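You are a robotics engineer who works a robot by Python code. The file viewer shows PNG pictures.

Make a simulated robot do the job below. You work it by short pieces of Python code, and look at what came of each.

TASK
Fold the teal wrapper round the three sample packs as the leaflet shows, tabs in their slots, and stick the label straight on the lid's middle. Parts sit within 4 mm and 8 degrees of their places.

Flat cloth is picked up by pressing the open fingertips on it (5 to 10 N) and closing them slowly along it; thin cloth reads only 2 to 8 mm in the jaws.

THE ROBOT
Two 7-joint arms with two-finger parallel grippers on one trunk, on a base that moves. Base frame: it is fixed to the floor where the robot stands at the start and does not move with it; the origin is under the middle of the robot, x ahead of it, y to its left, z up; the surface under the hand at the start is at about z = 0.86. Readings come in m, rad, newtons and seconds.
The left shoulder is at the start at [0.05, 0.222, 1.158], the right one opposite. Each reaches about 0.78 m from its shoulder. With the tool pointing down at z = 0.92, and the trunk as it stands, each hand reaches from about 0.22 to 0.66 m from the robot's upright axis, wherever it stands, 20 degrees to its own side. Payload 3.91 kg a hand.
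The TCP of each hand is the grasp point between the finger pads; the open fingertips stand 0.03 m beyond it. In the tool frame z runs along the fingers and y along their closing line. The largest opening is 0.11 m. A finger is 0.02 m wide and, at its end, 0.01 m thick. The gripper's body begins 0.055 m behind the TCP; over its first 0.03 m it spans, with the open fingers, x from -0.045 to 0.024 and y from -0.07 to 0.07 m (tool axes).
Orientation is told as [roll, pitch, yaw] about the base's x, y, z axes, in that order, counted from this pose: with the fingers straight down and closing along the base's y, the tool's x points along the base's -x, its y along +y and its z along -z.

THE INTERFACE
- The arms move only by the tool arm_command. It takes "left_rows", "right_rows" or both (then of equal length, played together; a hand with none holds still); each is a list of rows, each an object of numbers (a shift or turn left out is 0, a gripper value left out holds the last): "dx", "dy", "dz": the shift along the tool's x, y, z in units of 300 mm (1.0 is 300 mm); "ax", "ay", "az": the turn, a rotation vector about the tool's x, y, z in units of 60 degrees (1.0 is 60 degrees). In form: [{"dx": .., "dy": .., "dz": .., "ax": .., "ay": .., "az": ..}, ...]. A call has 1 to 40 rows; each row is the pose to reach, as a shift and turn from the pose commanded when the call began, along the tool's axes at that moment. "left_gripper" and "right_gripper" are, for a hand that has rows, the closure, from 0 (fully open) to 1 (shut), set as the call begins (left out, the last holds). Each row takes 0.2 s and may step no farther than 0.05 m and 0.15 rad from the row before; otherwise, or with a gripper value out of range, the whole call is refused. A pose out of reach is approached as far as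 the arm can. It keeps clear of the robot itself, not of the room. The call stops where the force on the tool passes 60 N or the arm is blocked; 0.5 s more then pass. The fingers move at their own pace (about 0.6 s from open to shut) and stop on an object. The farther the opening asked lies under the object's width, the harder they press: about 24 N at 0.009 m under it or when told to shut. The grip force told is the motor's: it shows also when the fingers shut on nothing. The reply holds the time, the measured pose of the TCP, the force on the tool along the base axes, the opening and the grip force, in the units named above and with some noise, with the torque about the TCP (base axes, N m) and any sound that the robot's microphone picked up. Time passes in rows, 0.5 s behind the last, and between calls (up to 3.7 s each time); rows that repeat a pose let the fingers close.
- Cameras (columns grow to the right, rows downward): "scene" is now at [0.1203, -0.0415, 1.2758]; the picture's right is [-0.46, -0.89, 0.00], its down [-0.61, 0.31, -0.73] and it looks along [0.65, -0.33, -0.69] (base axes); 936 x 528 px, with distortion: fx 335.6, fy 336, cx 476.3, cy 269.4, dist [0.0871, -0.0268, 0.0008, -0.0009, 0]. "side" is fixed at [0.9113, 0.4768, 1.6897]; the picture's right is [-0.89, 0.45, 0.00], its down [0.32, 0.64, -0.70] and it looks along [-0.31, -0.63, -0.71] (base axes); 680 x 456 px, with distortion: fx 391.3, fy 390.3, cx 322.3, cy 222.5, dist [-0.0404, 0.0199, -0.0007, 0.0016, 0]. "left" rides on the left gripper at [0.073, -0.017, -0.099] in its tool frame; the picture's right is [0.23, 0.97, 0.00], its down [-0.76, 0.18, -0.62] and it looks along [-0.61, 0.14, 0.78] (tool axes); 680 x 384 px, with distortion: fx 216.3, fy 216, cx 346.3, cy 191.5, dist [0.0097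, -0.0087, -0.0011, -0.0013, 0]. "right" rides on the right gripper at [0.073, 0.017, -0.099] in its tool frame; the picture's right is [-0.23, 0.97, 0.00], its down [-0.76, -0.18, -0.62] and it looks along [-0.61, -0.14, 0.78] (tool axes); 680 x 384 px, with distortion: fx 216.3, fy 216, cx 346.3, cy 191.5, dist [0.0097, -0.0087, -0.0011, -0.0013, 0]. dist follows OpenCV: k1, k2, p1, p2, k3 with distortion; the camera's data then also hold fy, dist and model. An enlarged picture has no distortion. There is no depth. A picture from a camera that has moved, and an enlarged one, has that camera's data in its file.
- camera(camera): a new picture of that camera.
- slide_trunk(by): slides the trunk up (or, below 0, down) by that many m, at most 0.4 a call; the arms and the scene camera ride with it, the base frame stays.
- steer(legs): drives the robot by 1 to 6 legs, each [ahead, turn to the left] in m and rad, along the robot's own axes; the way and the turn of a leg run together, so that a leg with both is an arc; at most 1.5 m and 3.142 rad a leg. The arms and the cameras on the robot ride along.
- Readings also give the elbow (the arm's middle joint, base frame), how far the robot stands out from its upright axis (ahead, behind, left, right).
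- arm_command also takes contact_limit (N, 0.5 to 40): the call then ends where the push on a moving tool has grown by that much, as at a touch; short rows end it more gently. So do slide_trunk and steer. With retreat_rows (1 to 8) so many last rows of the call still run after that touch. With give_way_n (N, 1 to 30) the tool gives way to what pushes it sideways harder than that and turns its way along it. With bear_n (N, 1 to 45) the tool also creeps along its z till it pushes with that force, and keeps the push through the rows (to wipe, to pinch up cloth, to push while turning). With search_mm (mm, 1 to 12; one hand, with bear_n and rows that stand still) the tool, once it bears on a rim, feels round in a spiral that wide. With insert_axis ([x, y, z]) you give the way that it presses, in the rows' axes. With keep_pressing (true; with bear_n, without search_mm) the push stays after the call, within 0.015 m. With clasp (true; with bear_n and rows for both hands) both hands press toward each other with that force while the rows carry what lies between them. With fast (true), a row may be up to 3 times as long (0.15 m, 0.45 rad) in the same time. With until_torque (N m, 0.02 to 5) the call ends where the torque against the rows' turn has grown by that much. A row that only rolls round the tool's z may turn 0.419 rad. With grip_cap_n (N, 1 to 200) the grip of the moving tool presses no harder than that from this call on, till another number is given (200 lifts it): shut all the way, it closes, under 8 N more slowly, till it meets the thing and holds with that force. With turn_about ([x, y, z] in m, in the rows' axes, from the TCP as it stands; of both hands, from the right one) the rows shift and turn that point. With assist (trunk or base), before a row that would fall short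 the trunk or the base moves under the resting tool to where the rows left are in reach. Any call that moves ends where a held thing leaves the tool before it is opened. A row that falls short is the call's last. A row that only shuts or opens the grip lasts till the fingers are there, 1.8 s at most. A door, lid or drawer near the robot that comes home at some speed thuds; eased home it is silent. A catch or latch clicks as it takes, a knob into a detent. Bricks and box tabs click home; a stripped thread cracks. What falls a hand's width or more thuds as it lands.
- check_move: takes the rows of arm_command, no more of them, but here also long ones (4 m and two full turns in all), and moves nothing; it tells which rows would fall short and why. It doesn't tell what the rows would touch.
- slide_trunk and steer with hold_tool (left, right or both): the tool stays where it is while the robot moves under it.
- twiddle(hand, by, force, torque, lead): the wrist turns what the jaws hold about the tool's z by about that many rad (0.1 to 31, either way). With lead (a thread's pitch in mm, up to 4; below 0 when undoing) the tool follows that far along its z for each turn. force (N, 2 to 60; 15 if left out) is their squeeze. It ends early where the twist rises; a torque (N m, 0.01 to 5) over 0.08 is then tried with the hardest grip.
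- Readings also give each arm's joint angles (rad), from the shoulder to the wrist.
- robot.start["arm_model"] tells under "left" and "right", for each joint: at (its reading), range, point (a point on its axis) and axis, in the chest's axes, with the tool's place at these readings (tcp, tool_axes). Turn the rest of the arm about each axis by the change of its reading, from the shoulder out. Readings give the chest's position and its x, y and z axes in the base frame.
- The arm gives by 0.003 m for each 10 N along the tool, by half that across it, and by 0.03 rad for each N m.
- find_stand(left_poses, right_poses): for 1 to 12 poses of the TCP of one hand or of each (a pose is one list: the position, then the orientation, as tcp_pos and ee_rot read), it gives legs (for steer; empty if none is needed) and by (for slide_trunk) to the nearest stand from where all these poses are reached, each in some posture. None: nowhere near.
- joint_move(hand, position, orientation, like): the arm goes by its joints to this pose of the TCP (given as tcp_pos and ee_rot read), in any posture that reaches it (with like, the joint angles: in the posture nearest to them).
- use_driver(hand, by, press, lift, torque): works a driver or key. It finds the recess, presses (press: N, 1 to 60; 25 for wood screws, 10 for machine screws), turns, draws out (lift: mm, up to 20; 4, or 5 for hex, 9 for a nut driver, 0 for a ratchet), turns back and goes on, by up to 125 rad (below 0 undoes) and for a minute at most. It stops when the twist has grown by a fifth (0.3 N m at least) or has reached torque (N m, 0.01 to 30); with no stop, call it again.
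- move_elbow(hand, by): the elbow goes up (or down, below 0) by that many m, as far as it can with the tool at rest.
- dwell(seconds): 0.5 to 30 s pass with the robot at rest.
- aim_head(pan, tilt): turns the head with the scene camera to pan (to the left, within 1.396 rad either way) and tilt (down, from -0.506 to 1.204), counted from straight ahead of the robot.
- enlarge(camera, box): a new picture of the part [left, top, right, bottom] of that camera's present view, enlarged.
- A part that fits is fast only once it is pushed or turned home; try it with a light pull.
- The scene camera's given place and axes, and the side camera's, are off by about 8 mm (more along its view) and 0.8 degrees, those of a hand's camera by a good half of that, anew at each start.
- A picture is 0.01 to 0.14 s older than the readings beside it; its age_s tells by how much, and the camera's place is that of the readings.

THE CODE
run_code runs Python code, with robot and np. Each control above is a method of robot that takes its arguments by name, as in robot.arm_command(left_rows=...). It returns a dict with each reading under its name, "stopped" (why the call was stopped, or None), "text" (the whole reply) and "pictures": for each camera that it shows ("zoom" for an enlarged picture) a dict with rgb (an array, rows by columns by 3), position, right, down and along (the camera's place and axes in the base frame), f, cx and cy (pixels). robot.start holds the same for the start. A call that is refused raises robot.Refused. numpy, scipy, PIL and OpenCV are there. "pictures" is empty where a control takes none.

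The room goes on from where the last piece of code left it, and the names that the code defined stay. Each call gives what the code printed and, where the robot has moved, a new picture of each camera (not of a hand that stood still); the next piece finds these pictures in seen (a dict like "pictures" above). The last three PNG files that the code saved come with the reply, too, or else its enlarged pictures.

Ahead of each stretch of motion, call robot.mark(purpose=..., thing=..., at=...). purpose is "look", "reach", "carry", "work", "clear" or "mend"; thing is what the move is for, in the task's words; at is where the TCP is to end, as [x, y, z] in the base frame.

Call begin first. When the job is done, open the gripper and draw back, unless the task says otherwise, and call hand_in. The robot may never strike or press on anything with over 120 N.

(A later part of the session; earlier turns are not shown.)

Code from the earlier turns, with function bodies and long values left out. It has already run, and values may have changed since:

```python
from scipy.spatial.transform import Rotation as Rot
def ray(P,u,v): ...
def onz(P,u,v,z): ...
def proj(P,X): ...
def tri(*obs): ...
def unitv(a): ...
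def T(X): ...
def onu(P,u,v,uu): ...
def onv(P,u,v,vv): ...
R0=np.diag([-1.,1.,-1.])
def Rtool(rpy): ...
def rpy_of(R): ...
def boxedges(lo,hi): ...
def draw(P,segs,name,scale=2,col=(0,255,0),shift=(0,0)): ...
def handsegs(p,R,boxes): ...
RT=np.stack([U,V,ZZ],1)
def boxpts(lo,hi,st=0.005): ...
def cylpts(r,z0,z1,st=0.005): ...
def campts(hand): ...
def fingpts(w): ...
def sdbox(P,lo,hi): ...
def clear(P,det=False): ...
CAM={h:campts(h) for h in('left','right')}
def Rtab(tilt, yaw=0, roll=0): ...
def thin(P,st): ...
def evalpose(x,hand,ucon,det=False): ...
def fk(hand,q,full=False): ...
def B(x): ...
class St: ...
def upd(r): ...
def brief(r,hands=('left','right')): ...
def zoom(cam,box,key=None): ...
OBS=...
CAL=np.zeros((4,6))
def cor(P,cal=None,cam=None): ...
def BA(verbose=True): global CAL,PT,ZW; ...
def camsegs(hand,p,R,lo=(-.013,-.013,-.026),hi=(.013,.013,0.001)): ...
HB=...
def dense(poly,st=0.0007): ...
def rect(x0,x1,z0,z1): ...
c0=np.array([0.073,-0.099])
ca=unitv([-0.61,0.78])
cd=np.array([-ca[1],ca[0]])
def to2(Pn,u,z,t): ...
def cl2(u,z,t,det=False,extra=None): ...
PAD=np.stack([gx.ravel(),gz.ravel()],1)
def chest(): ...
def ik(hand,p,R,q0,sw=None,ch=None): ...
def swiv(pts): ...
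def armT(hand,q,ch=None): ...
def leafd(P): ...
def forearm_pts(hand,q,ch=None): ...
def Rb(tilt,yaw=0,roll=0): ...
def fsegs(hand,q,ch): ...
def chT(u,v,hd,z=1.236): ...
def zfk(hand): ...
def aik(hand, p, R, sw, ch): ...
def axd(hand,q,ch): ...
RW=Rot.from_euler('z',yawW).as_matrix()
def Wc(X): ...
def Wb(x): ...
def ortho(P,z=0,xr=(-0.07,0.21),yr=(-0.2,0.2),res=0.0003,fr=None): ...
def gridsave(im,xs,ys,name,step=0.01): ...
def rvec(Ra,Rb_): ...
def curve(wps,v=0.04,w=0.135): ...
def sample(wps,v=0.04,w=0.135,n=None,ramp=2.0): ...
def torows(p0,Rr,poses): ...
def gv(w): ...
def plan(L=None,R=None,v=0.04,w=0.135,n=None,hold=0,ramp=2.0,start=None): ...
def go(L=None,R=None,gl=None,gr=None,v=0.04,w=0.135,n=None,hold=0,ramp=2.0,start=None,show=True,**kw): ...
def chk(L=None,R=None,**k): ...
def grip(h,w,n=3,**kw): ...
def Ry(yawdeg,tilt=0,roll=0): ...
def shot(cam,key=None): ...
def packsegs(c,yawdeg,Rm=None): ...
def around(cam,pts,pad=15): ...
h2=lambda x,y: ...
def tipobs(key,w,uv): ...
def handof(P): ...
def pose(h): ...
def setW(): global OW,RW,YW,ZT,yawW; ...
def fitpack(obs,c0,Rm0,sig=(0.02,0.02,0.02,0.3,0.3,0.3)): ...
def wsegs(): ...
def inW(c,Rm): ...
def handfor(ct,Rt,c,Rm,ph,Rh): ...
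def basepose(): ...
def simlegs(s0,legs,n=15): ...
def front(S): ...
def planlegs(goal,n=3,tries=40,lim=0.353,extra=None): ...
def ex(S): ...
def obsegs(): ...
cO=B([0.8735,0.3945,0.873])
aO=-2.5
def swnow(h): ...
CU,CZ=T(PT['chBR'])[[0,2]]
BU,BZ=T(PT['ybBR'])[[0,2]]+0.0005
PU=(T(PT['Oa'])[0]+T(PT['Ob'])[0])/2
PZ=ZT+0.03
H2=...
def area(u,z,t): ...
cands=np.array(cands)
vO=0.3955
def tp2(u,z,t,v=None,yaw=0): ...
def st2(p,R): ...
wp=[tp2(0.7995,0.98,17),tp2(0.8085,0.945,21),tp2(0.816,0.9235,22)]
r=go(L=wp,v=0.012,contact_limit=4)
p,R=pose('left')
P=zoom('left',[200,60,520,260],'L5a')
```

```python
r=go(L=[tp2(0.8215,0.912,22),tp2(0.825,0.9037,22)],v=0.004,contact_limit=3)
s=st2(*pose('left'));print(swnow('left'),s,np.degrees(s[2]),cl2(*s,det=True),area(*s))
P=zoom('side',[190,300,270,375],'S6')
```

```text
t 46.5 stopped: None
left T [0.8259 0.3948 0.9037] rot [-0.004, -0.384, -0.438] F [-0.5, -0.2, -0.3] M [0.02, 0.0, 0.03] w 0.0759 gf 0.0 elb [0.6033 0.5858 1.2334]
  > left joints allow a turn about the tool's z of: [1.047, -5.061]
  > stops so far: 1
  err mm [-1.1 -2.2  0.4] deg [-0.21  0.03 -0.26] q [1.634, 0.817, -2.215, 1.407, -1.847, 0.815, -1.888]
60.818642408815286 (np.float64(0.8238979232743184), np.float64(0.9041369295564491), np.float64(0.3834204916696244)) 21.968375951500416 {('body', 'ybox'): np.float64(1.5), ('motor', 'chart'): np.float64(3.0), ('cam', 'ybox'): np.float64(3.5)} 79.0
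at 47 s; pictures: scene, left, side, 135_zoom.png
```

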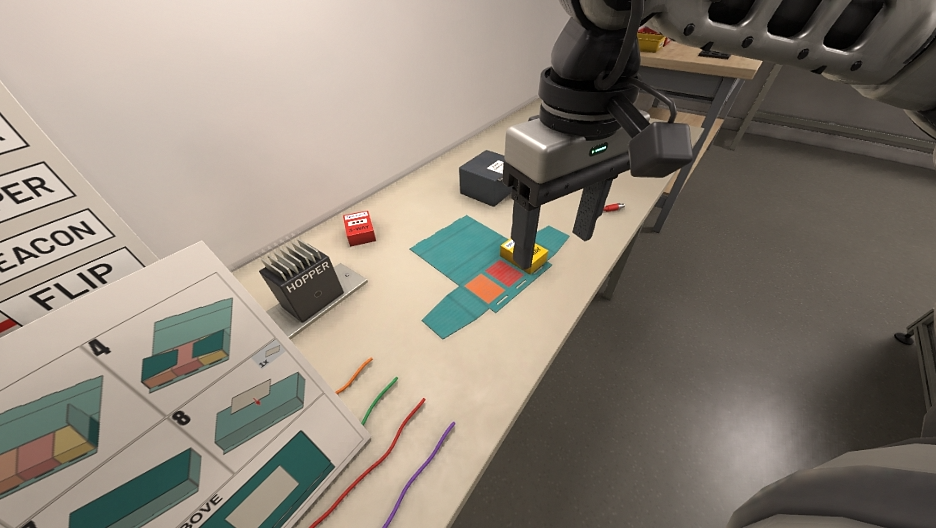

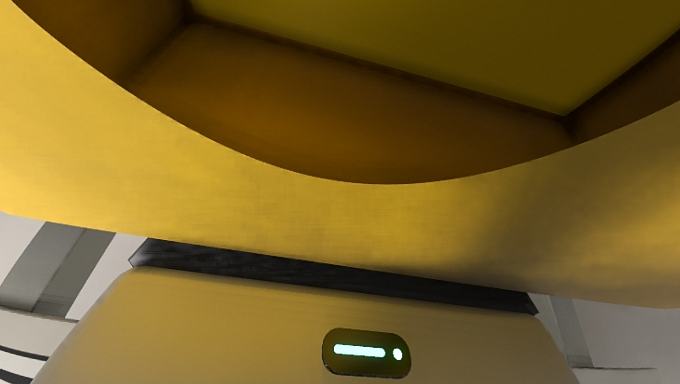

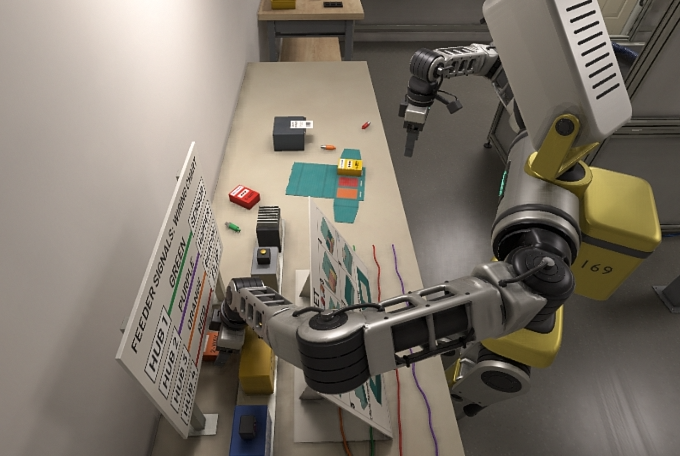

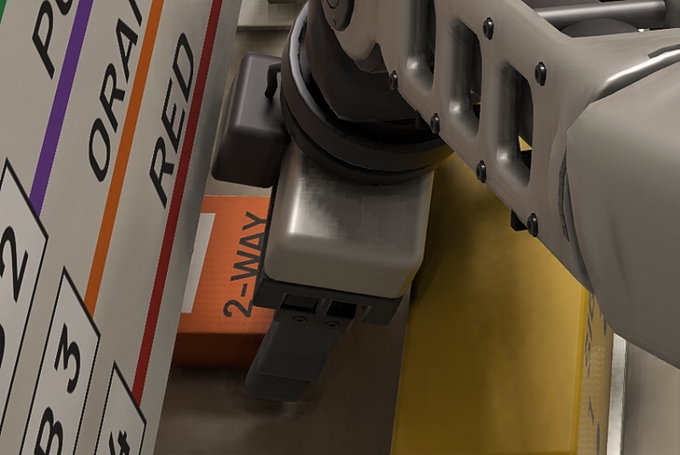

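```python
r=grip('left',0.046,n=3)
s0=st2(*pose('left'));print(s0)
def packpoly(s0,pu=None,droop=0):
    pu=pu or PU
    W=dense(rect(pu,pu+0.0805,ZT,ZT+0.03));g=np.array([pu+0.004,ZT+0.025]);c_,s_=np.cos(-droop),np.sin(-droop)
    W=(W-g)@np.array([[c_,s_],[-s_,c_]])+g
    t=s0[2];ex=np.array([-np.cos(t),-np.sin(t)]);ez=np.array([np.sin(t),-np.cos(t)]);d=W-np.array(s0[:2]);return np.stack([d@ex,d@ez],1)
PK=packpoly(s0)
def cl3(u,z,t,det=False):
    d=cl2(u,z,t,True,{'pack':PK}) if det else cl2(u,z,t,False,{'pack':PK})
    return d
for z in (0.915,0.925,0.94,0.955,0.97,0.985,0.995,1.005,1.015,1.03,1.05):
    best=(-1,)
    for t in np.radians(np.arange(-10,24,2.)):
        for u in np.arange(0.74,0.825,0.002):
            tb=to2(PK,u,z,t)[:,1].min()-ZT
            if tb<0.004: continue
            c=min(cl3(u,z,t),0.016, leafd(np.insert(to2(np.vstack([H2['cam'][::8]]),u,z,t),1,0.4,1)).min())-0.00001*abs(np.degrees(t)-5)
            if c>best[0]: best=(round(c,4),round(u,3),round(np.degrees(t)))
    print(z,best)
P=zoom('side',[190,300,270,375],'S6')
```

```text
t 47.5 stopped: None
left T [0.826  0.3949 0.9037] rot [-0.004, -0.384, -0.438] F [0.0, -0.2, 0.3] M [0.03, -0.01, -0.01] w 0.0534 gf 19.2 elb [0.6033 0.5858 1.2334]
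  > left joints allow a turn about the tool's z of: [1.047, -5.061]
  > stops so far: 1
(np.float64(0.8239998407353419), np.float64(0.9041567910483289), np.float64(0.38361643168012316))
0.915 (np.float64(0.0022), np.float64(0.816), 18)
0.925 (np.float64(0.0102), np.float64(0.81), 20)
0.94 (np.float64(0.0127), np.float64(0.808), 22)
0.955 (np.float64(0.0158), np.float64(0.806), 22)
0.97 (np.float64(0.0159), np.float64(0.8), 18)
0.985 (np.float64(0.0159), np.float64(0.796), 14)
0.995 (np.float64(0.0152), np.float64(0.794), 12)
1.005 (np.float64(0.0117), np.float64(0.79), 6)
1.015 (np.float64(0.01), np.float64(0.786), 0)
1.03 (np.float64(0.0127), np.float64(0.766), -6)
1.05 (np.float64(0.016), np.float64(0.74), 0)
at 48 s; pictures: scene, left, side, 139_zoom.png
```

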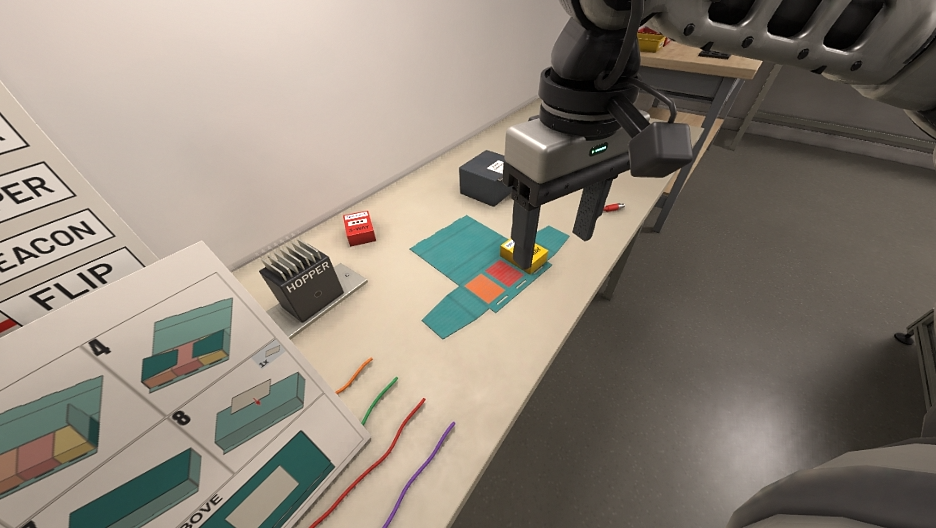

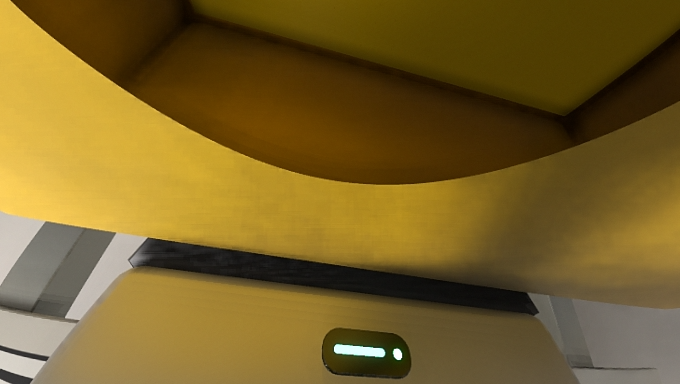

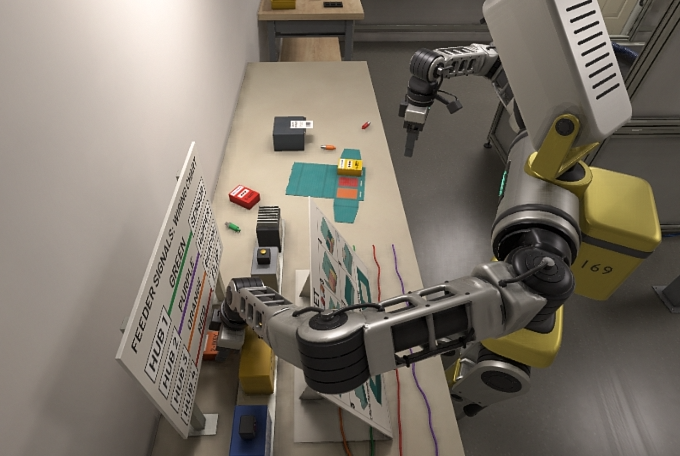

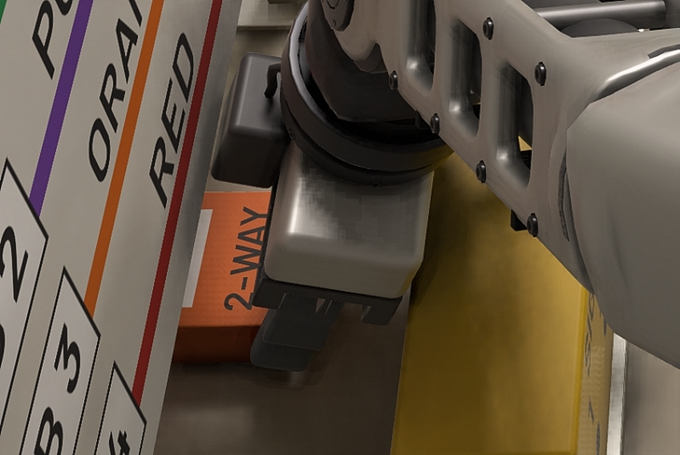

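```python
vO=0.394
robot.mark(purpose='carry',thing='orange sample pack',at=list(Wb([-0.0505,0.057,0.046])))
wp=[tp2(0.8205,0.914,22),tp2(0.815,0.926,22),tp2(0.808,0.945,22),tp2(0.800,0.972,17.5),tp2(0.795,0.990,13)]
for p,R in sample([pose('left')]+wp,0.007,0.03): print(T(p),cl3(*st2(p,R),det=True))
r=go(L=wp,v=0.007,w=0.03,contact_limit=4);s=st2(*pose('left'));print(swnow('left'),s,cl3(*s,det=True))
ph,Rh=pose('left')
cIn=np.array([PK[:,0].min()/2+PK[:,0].max()/2,0,PK[:,1].min()/2+PK[:,1].max()/2]);RIn=(Rot.from_euler('y',-s0[2]).as_matrix()@R0).T
P=zoom('left',[220,60,480,260],'L6');draw(cor(P),obsegs()[:12]+packsegs(ph+Rh@cIn,0,Rh@RIn),'l3.png')
P=zoom('side',[180,280,280,375],'S7');draw(cor(P),packsegs(ph+Rh@cIn,0,Rh@RIn),'s5.png',scale=1)
```

```text
[0.8235 0.3935 0.9058] {('body', 'ybox'): np.float64(1.7), ('motor', 'chart'): np.float64(2.8), ('cam', 'ybox'): np.float64(4.7)}
[0.8217 0.3938 0.9107] {('body', 'ybox'): np.float64(2.0), ('motor', 'chart'): np.float64(2.6), ('cam', 'ybox'): np.float64(9.4)}
[0.8191 0.3941 0.9172] {('body', 'ybox'): np.float64(2.0), ('motor', 'chart'): np.float64(3.7)}
[0.8161 0.394  0.9235] {('body', 'ybox'): np.float64(7.4), ('motor', 'chart'): np.float64(6.7)}
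[0.8134 0.394  0.9299] {('motor', 'chart'): np.float64(9.4)}
[0.8109 0.394  0.9365] {('motor', 'chart'): np.float64(11.9)}
[0.8086 0.394  0.9431] {}
[0.8065 0.394  0.9497] {}
[0.8045 0.394  0.9564] {}
[0.8025 0.394  0.9631] {}
[0.8006 0.394  0.9698] {}
[0.7987 0.394  0.9765] {}
[0.7968 0.394  0.9833] {}
[0.7955 0.394  0.9883] {}
[0.795 0.394 0.99 ] {}
t 51.8 stopped: None
left T [0.7959 0.3937 0.9904] rot [0.004, -0.229, -0.435] F [0.7, -0.1, 0.0] M [0.01, 0.01, 0.0] w 0.0534 gf 18.9 elb [0.5895 0.6125 1.2738]
  > left joints allow a turn about the tool's z of: [0.873, -5.061]
  > stops so far: 1
  err mm [ 0.2 -0.1 -0.1] deg [ 0.14 -0.17  0.09] q [1.824, 0.908, -2.14, 1.534, -1.609, 1.103, -2.046]
68.41688899657129 (np.float64(0.7952354545713229), np.float64(0.9898760964634706), np.float64(0.22984999780185056)) {}
at 52 s; pictures: scene, left, side, l3.png, s5.png
```

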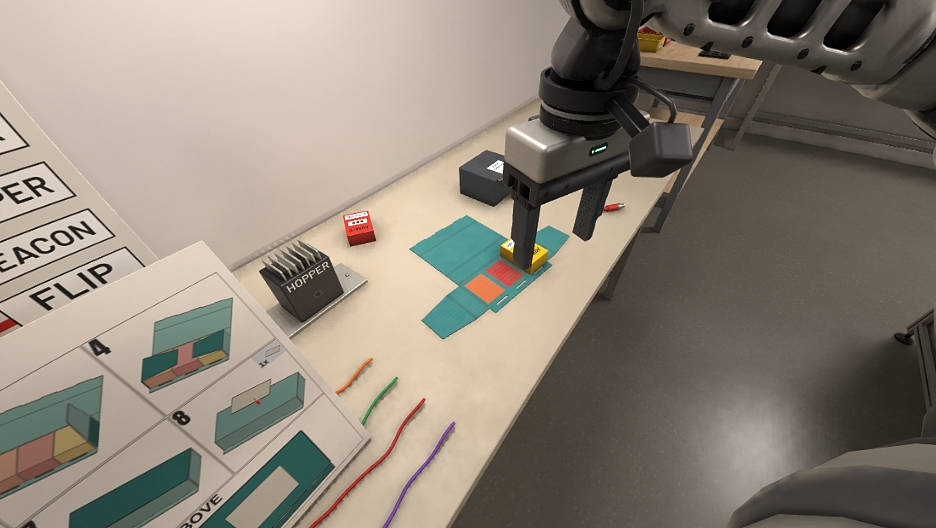

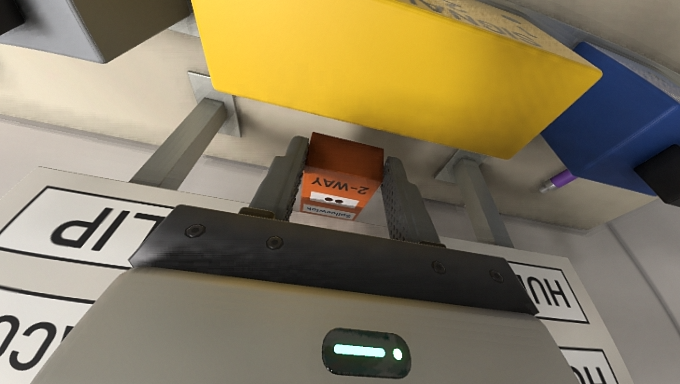

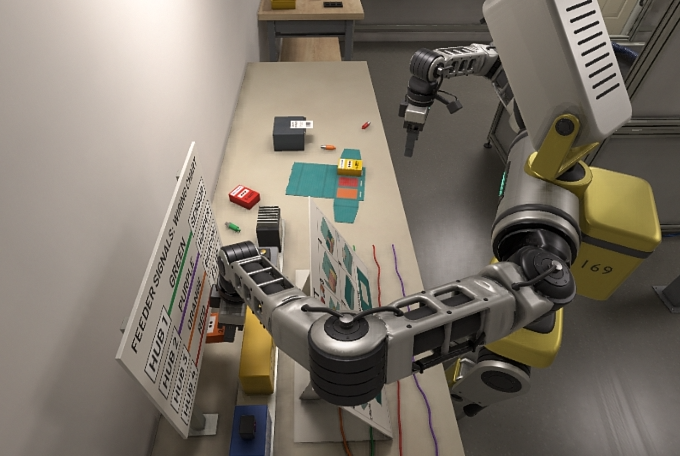

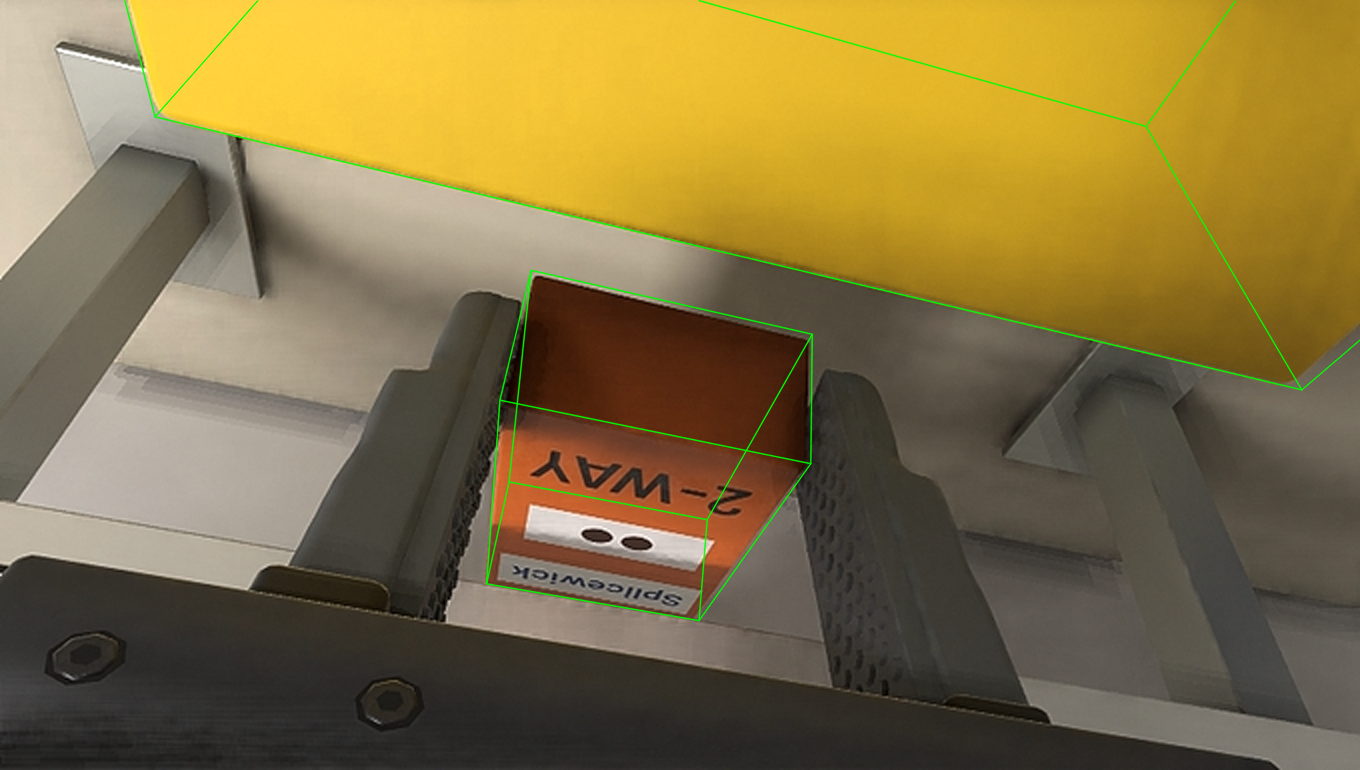

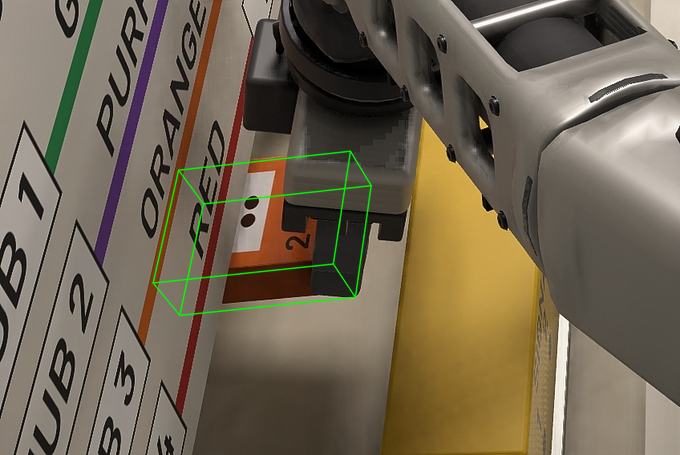

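```python
wp=[tp2(0.790,1.005,5),tp2(0.783,1.017,-2),tp2(0.766,1.031,-6),tp2(0.750,1.045,-5),tp2(0.740,1.07,-2)]
for p,R in sample([pose('left')]+wp,0.008,0.05): print(T(p),cl3(*st2(p,R),det=True),leafd((CAM['left']@R.T+p)@RT).min().round(3))
r=go(L=wp,v=0.008,w=0.05,contact_limit=4)
if r['stopped'] is None:
    r=go(L=[tp2(0.73,1.13,4),tp2(0.70,1.195,12,0.375,-6),tp2(0.62,1.21,18,0.33,-18)],v=0.03,hold=3);print(r.get('left_mean force'))
zoom('scene',[500,225,620,285],'tips')
```

```text
[0.7949 0.3939 0.9912] {} 0.052
[0.7938 0.3939 0.995 ] {} 0.05
[0.7921 0.394  1.    ] {} 0.047
[0.7901 0.394  1.0048] {('pack', 'ybox'): np.float64(11.0)} 0.044
[0.7878 0.394  1.0095] {('pack', 'chart'): np.float64(12.0), ('pack', 'ybox'): np.float64(7.9)} 0.044
[0.7851 0.394  1.0141] {('pack', 'chart'): np.float64(11.6), ('pack', 'ybox'): np.float64(9.2)} 0.045
[0.7811 0.394  1.0191] {('pack', 'chart'): np.float64(11.3), ('pack', 'ybox'): np.float64(11.5)} 0.046
[0.7753 0.394  1.0239] {('pack', 'chart'): np.float64(11.2)} 0.045
[0.7693 0.394  1.0284] {('pack', 'chart'): np.float64(11.7)} 0.045
[0.7634 0.394  1.0331] {('pack', 'chart'): np.float64(11.3)} 0.044
[0.7574 0.394  1.0376] {} 0.04
[0.7518 0.394  1.0427] {} 0.037
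[0.7476 0.394  1.0489] {} 0.036
[0.7442 0.394  1.0556] {} 0.035
[0.7416 0.394  1.0627] {} 0.037
[0.7403 0.394  1.0681] {} 0.039
[0.74  0.394 1.07 ] {} 0.04
t 56.4 stopped: None
left T [0.7416 0.3948 1.0716] rot [0.0, 0.033, -0.434] F [-0.4, -0.3, -0.4] M [-0.02, 0.02, 0.01] w 0.0534 gf 18.8 elb [0.5821 0.6266 1.2985]
  > left joints allow a turn about the tool's z of: [0.873, -5.236]
  > stops so far: 1
  err mm [ 1.3 -0.9 -0.2] deg [-0.09 -0.07  0.15] q [1.965, 0.951, -2.051, 1.574, -1.312, 1.438, -2.136]
t 59.1 stopped: None
left T [0.6182 0.3316 1.2101] rot [0.001, -0.316, -0.75] F [-0.6, -0.3, -0.8] M [0.01, 0.0, 0.02] w 0.0534 gf 18.7 elb [0.5487 0.6355 1.3633]
  > left joints allow a turn about the tool's z of: [1.047, -5.061]
  > stops so far: 1
  err mm [-2.   0.8  0.7] deg [-0.15 -0.13 -0.03] q [2.311, 0.937, -1.855, 2.114, -1.342, 1.538, -1.873]
[-0.06, 0.06, -0.44]
at 59 s; pictures: scene, left, side, 161_zoom.png
```

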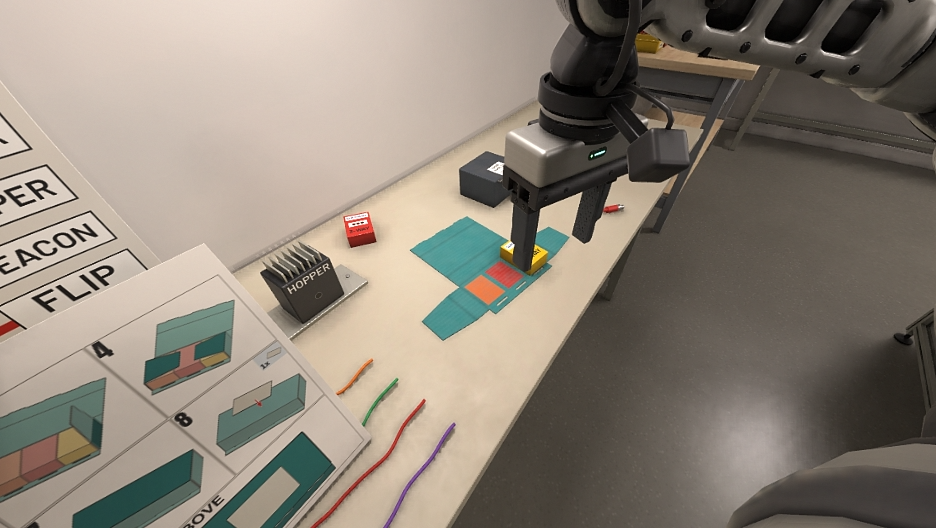

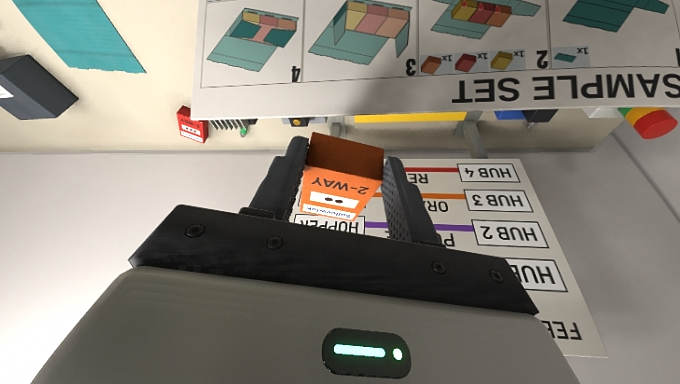

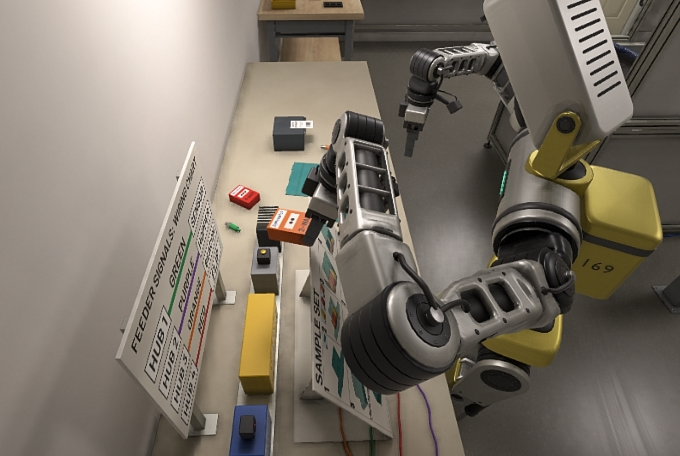

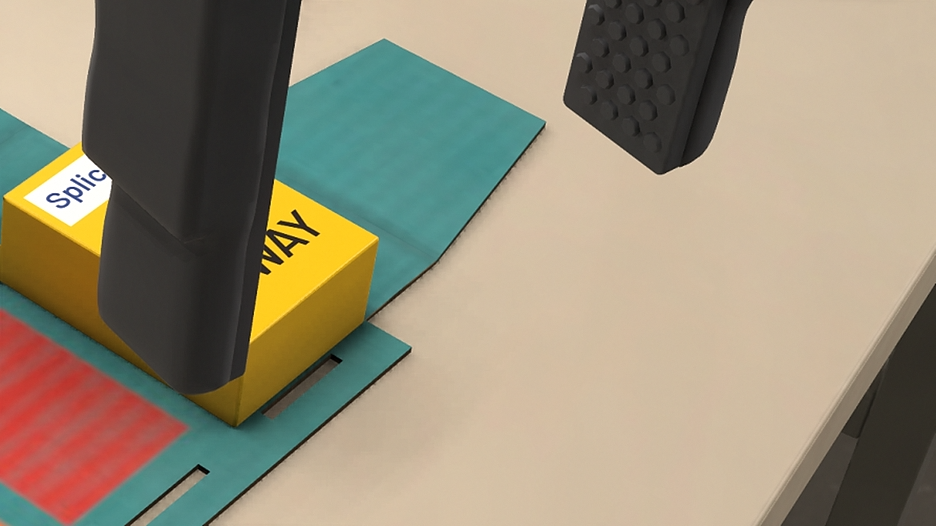

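```python
def ex(S): return np.array([0.352-0.018-front(S[8:-10]).max(),S[:,2].min()+np.radians(105)])
legs,cst=planlegs(np.array([0.216,-0.165,np.radians(-8)]),3,30,lim=0.357,extra=ex);print(legs,cst);S=simlegs(basepose(),legs);print(S[::5]*[1,1,57.3],front(S)[::3])
```

```text
[[-0.1374 -0.7513]
 [ 0.422  -0.6228]
 [ 0.2267  1.693 ]] 0.989017875700269
[[   0.1748    0.3177  -26.27  ]
 [   0.1367    0.3429  -40.6201]
 [   0.106     0.3767  -54.9702]
 [   0.0846    0.4171  -69.3203]
 [   0.1204    0.2813  -81.2161]
 [   0.1273    0.141   -93.1119]
 [   0.1052    0.0024 -105.0077]
 [   0.1068   -0.0722  -72.672 ]
 [   0.1479   -0.1345  -40.3363]
 [   0.216    -0.165    -8.0006]] [0.353  0.3475 0.3401 0.3307 0.3196 0.3071 0.3273 0.334  0.3295 0.3338 0.3243 0.3081 0.3354 0.3512 0.3538 0.3429]
at 59 s; pictures: none, as the robot has not moved
```

```python
def ex(S): return np.array([0.325-front(S[10:32]).max(),0.3435-front(S[32:]).max(),S[:,2].min()+np.radians(105)])
legs,cst=planlegs(np.array([0.216,-0.165,np.radians(-8)]),3,30,lim=0.357,extra=ex);print(legs,cst);S=simlegs(basepose(),legs);print(S[::5]*[1,1,57.3],front(S)[::3])
r=upd(robot.steer(legs=[[float(a),float(t)] for a,t in legs]));brief(r);print(basepose()*[1,1,57.3])
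```

```text
[[-0.1543 -0.9138]
 [ 0.3866 -0.4604]
 [ 0.295   1.693 ]] 1.0255794379623493
[[   0.1748    0.3177  -26.27  ]
 [   0.1328    0.3471  -43.7229]
 [   0.1016    0.3877  -61.1758]
 [   0.084     0.4358  -78.6286]
 [   0.0996    0.308   -87.4217]
 [   0.0955    0.1794  -96.2147]
 [   0.0718    0.0528 -105.0077]
 [   0.0738   -0.0443  -72.672 ]
 [   0.1274   -0.1252  -40.3363]
 [   0.216    -0.165    -8.0006]] [0.353  0.3483 0.3403 0.3293 0.3156 0.2998 0.3052 0.3018 0.3051 0.3024 0.2909 0.2735 0.3041 0.3274 0.3408 0.3429]
t 68.1 stopped: None
left T [ 0.6364 -0.0178  1.2089] rot [0.0, -0.315, -0.434] F [1.1, -0.4, -0.4] M [0.0, 0.0, -0.01] w 0.0534 gf 19.4 elb [0.4756 0.2517 1.362 ]
right T [ 0.5139 -0.4495  1.1294] rot [0.002, -0.002, -0.493] F [-0.8, 0.1, 0.5] M [-0.01, -0.03, 0.01] w 0.0722 gf 0.0 elb [ 0.3437 -0.6753  1.2607]
  > stops so far: 1
  > cut short: leg 3
[ 0.2252 -0.1695 -8.2778]
at 68 s; pictures: scene, right, left, side
```

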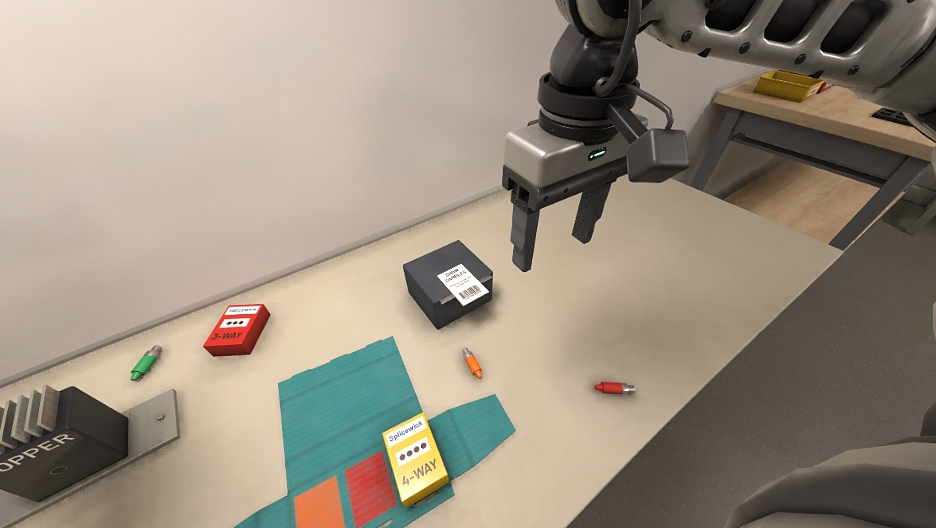

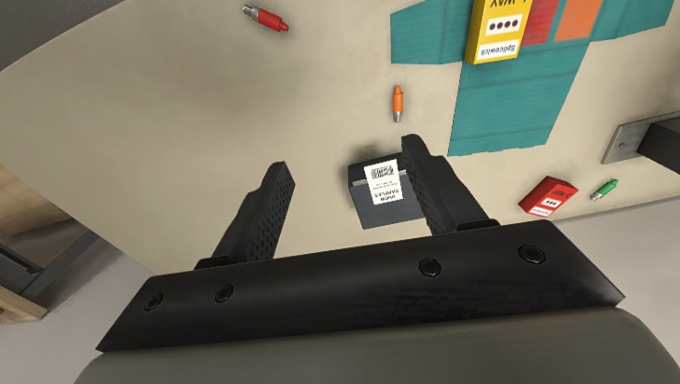

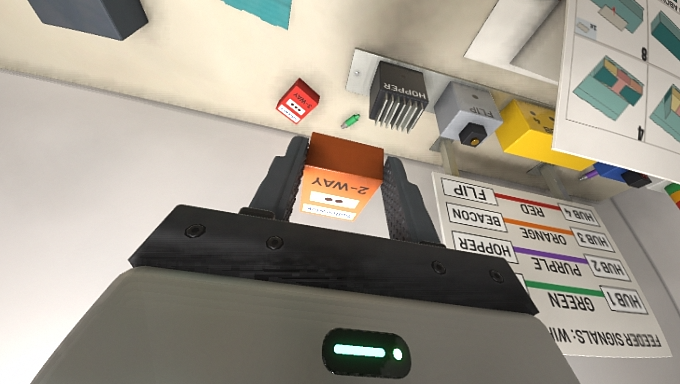

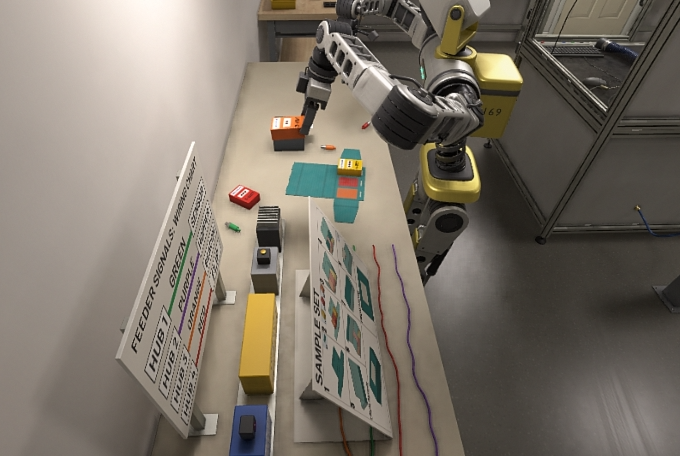

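```python
robot.mark(purpose='look',thing='teal wrapper',at=list(pose('left')[0]))
r=upd(robot.aim_head(pan=0.0,tilt=1.18))
ph,Rh=pose('left')
P=zoom('left',[280,115,410,235],'L7')
ct=Wb([0.0005,0.057,0.015]);tR=RW@RIn.T;tp=ct-tR@cIn;print(Wc(tp),rpy_of(tR))
def armclear(hand,p,R,sw):
    o=[(q,m) for q,m in aik(hand,p,R,np.radians(sw),chest()) if q[5]>0 and q[1]<1.57]
    if not o: return None
    q,m=o[0];pts,_=armT(hand,q);L=np.vstack([np.linspace(pts[1],pts[3],20),np.linspace(pts[3],pts[5],20)])
    return q.round(2),round(m.min(),2),pts[3].round(3),round(leafd(L).min(),3)
print(swnow('left'))
for sw in(60,70,80,90): print(sw,armclear('left',tp,tR,sw))
wpO=[(tp+RW@np.array([0.06,0.03,0.13]),tR),(tp+RW@np.array([0.002,0,0.016]),tR)]
chk(L=wpO+[(tp,tR)],v=0.03)
```

```text
[-0.0499  0.057   0.046 ] [-0.     -0.3836 -0.577 ]
78.23802087744694
60 (array([ 1.68,  0.04, -2.41,  2.43, -2.43,  1.3 , -0.51]), np.float64(0.08), array([0.597, 0.003, 1.255]), np.float64(0.212))
70 (array([ 1.57,  0.16, -2.33,  2.43, -2.45,  1.4 , -0.64]), np.float64(0.08), array([0.6  , 0.036, 1.223]), np.float64(0.166))
80 (array([ 1.44,  0.27, -2.24,  2.43, -2.49,  1.51, -0.77]), np.float64(0.08), array([0.595, 0.067, 1.188]), np.float64(0.124))
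90 (array([ 1.31,  0.36, -2.13,  2.43, -2.54,  1.6 , -0.9 ]), np.float64(0.08), array([0.583, 0.095, 1.152]), np.float64(0.093))
left hand would fall short: row 9, 10, 11, 12, 13 (row 9: joint 4 at its end (1 is at the shoulder); short by 0.029 m and 0.017 rad; another posture of the arm reaches the last pose; with assist the robot looks for a place from which the rows are in reach)
at 69 s; pictures: scene, side, 168_zoom.png
```

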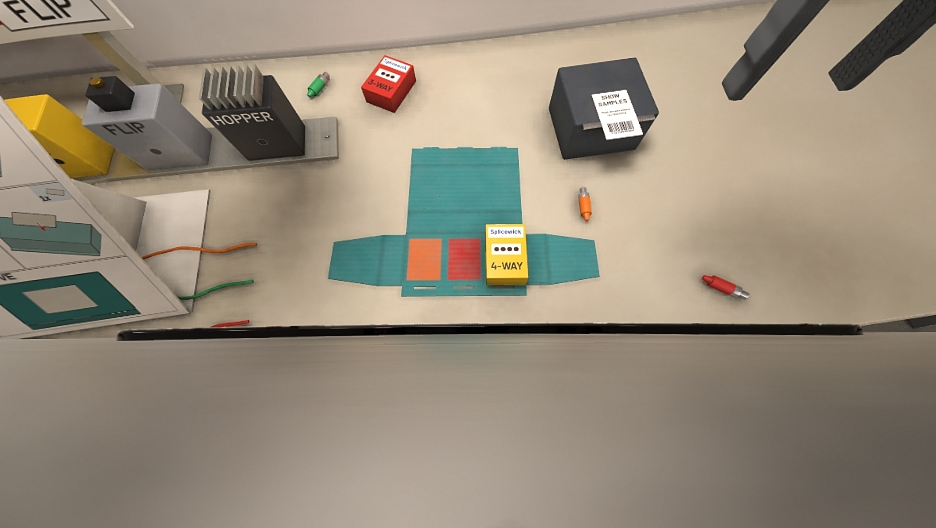

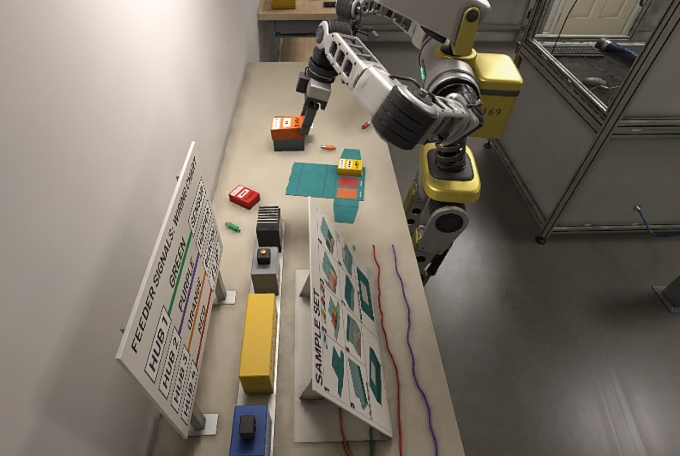

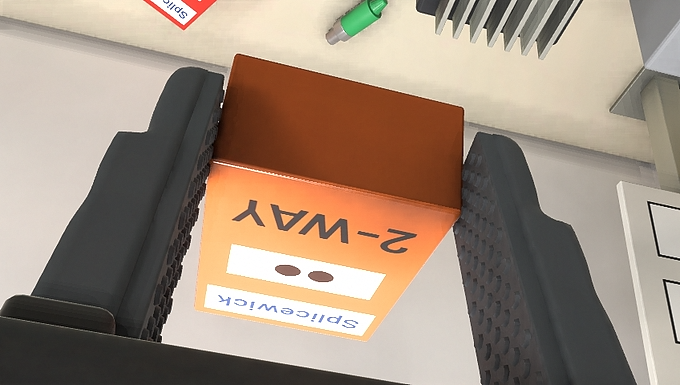

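```python
c,Rm=fitpack({'L7':dict(a=(461,210),b=(213,160),a0=(463,107),b0=(235,54),c=(367,342),d=(195,309))},ph+Rh@cIn,Rh@RIn,sig=(.005,.002,.005,.03,.05,.03))
cIn2,RIn2=Rh.T@(c-ph),Rh.T@Rm;print(cIn*1e3,cIn2*1e3,np.degrees(rvec(RIn,RIn2)))
tR=RW@RIn2.T;tp=ct-tR@cIn2
wpO=[(tp+RW@np.array([0.11,0.02,0.13]),tR),(tp+RW@np.array([0.05,0.0,0.03]),tR),(tp+RW@np.array([0.003,0,0.008]),tR)]
chk(L=wpO+[(tp,tR)],v=0.03)
for p,R in sample([pose('left')]+wpO,0.03): print(Wc(p),armclear('left',p,R,78))
```

```text
res [ 0.8  0.8 -1.  -1.3 -0.8  0.4  0.8  0.6  0.7 -1.7 -0.4  1.2]
[-35.1137   0.      47.645 ] [-36.6654  -0.0035  48.7256] [-0.2936 -0.5884 -0.8711]
every row is in reach
[0.1033 0.1818 0.343 ] (array([ 2.28,  0.93, -1.85,  2.13, -1.36,  1.53, -1.85]), np.float64(0.39), array([0.482, 0.248, 1.36 ]), np.float64(0.268))
[0.1022 0.167  0.3266] (array([ 2.21,  0.9 , -1.81,  2.16, -1.41,  1.52, -1.79]), np.float64(0.36), array([0.495, 0.241, 1.353]), np.float64(0.256))
[0.0994 0.1481 0.3041] (array([ 2.12,  0.86, -1.77,  2.2 , -1.48,  1.5 , -1.72]), np.float64(0.32), array([0.511, 0.229, 1.343]), np.float64(0.241))
[0.0952 0.1305 0.2808] (array([ 2.03,  0.81, -1.75,  2.23, -1.56,  1.48, -1.64]), np.float64(0.28), array([0.526, 0.217, 1.332]), np.float64(0.226))
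[0.0894 0.1143 0.2568] (array([ 1.96,  0.76, -1.75,  2.26, -1.65,  1.46, -1.57]), np.float64(0.25), array([0.54 , 0.204, 1.321]), np.float64(0.21))
[0.0818 0.0999 0.2322] (array([ 1.89,  0.71, -1.77,  2.29, -1.74,  1.45, -1.49]), np.float64(0.22), array([0.552, 0.19 , 1.308]), np.float64(0.195))
[0.0723 0.0876 0.2071] (array([ 1.83,  0.66, -1.79,  2.32, -1.83,  1.44, -1.42]), np.float64(0.19), array([0.563, 0.176, 1.295]), np.float64(0.18))
[0.0609 0.0776 0.1818] (array([ 1.77,  0.61, -1.84,  2.35, -1.93,  1.43, -1.34]), np.float64(0.16), array([0.572, 0.163, 1.282]), np.float64(0.165))
[0.0485 0.0705 0.156 ] (array([ 1.71,  0.56, -1.89,  2.37, -2.03,  1.42, -1.26]), np.float64(0.15), array([0.579, 0.149, 1.267]), np.float64(0.15))
[0.0359 0.0655 0.1298] (array([ 1.65,  0.52, -1.95,  2.37, -2.13,  1.42, -1.18]), np.float64(0.14), array([0.585, 0.136, 1.252]), np.float64(0.137))
[0.0215 0.0614 0.1044] (array([ 1.6 ,  0.46, -2.02,  2.38, -2.22,  1.42, -1.09]), np.float64(0.14), array([0.59 , 0.122, 1.236]), np.float64(0.126))
[0.0035 0.0572 0.0814] (array([ 1.55,  0.4 , -2.09,  2.38, -2.31,  1.43, -1.  ]), np.float64(0.13), array([0.593, 0.105, 1.221]), np.float64(0.12))
[-0.0208  0.0547  0.0652] (array([ 1.51,  0.33, -2.16,  2.4 , -2.38,  1.45, -0.88]), np.float64(0.11), array([0.596, 0.085, 1.21 ]), np.float64(0.123))
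[-0.0414  0.0557  0.0571] (array([ 1.5 ,  0.27, -2.21,  2.43, -2.42,  1.48, -0.78]), np.float64(0.08), array([0.597, 0.068, 1.204]), np.float64(0.131))
[-0.0484  0.056   0.055 ] (array([ 1.49,  0.25, -2.23,  2.44, -2.43,  1.49, -0.75]), np.float64(0.07), array([0.598, 0.062, 1.202]), np.float64(0.134))
at 69 s; pictures: scene, side
```

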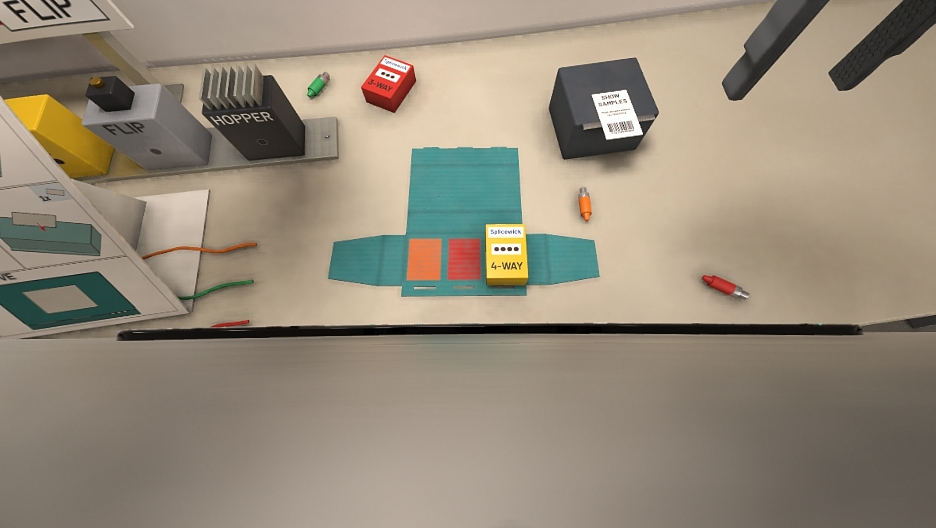

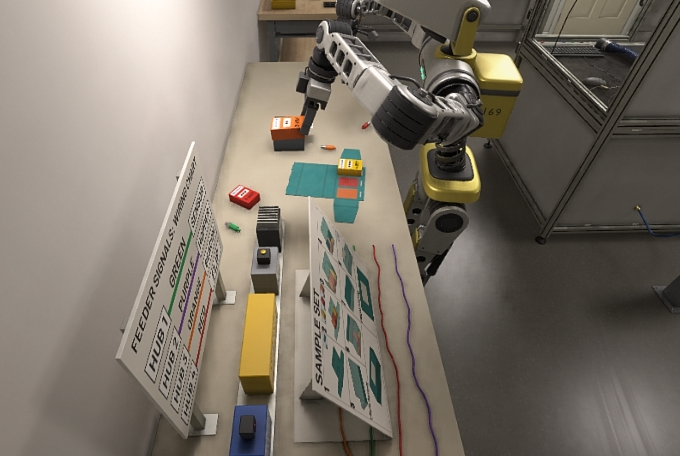

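```python
robot.mark(purpose='carry',thing='orange sample pack',at=list(tp))
r=go(L=wpO,v=0.03);print(swnow('left'),r['chest position'])
P=zoom('left',[130,40,520,260],'L8');ph,Rh=pose('left')
draw(cor(P),wsegs()+packsegs(ph+Rh@cIn2,0,Rh@RIn2),'l3.png');print(inW(ph+Rh@cIn2,Rh@RIn2))
```

```text
t 72.8 stopped: None
left T [ 0.4668 -0.126   0.917 ] rot [-0.001, -0.372, -0.566] F [-0.7, 0.2, -0.6] M [0.02, 0.02, -0.03] w 0.0534 gf 18.8 elb [0.5985 0.0548 1.2146]
  > left joints allow a turn about the tool's z of: [2.269, -4.538]
  > stops so far: 1
  err mm [-2.7  0.9  0.8] deg [-0.29  0.11 -0.19] q [1.538, 0.223, -2.255, 2.45, -2.416, 1.457, -0.707]
74.80902137416093 [0.1296, -0.2463, 1.2367]
(array([ 0.6, 57.2, 23.7]), array([-0.3,  0.1, -0.2]))
at 73 s; pictures: scene, left, side, l3.png
```

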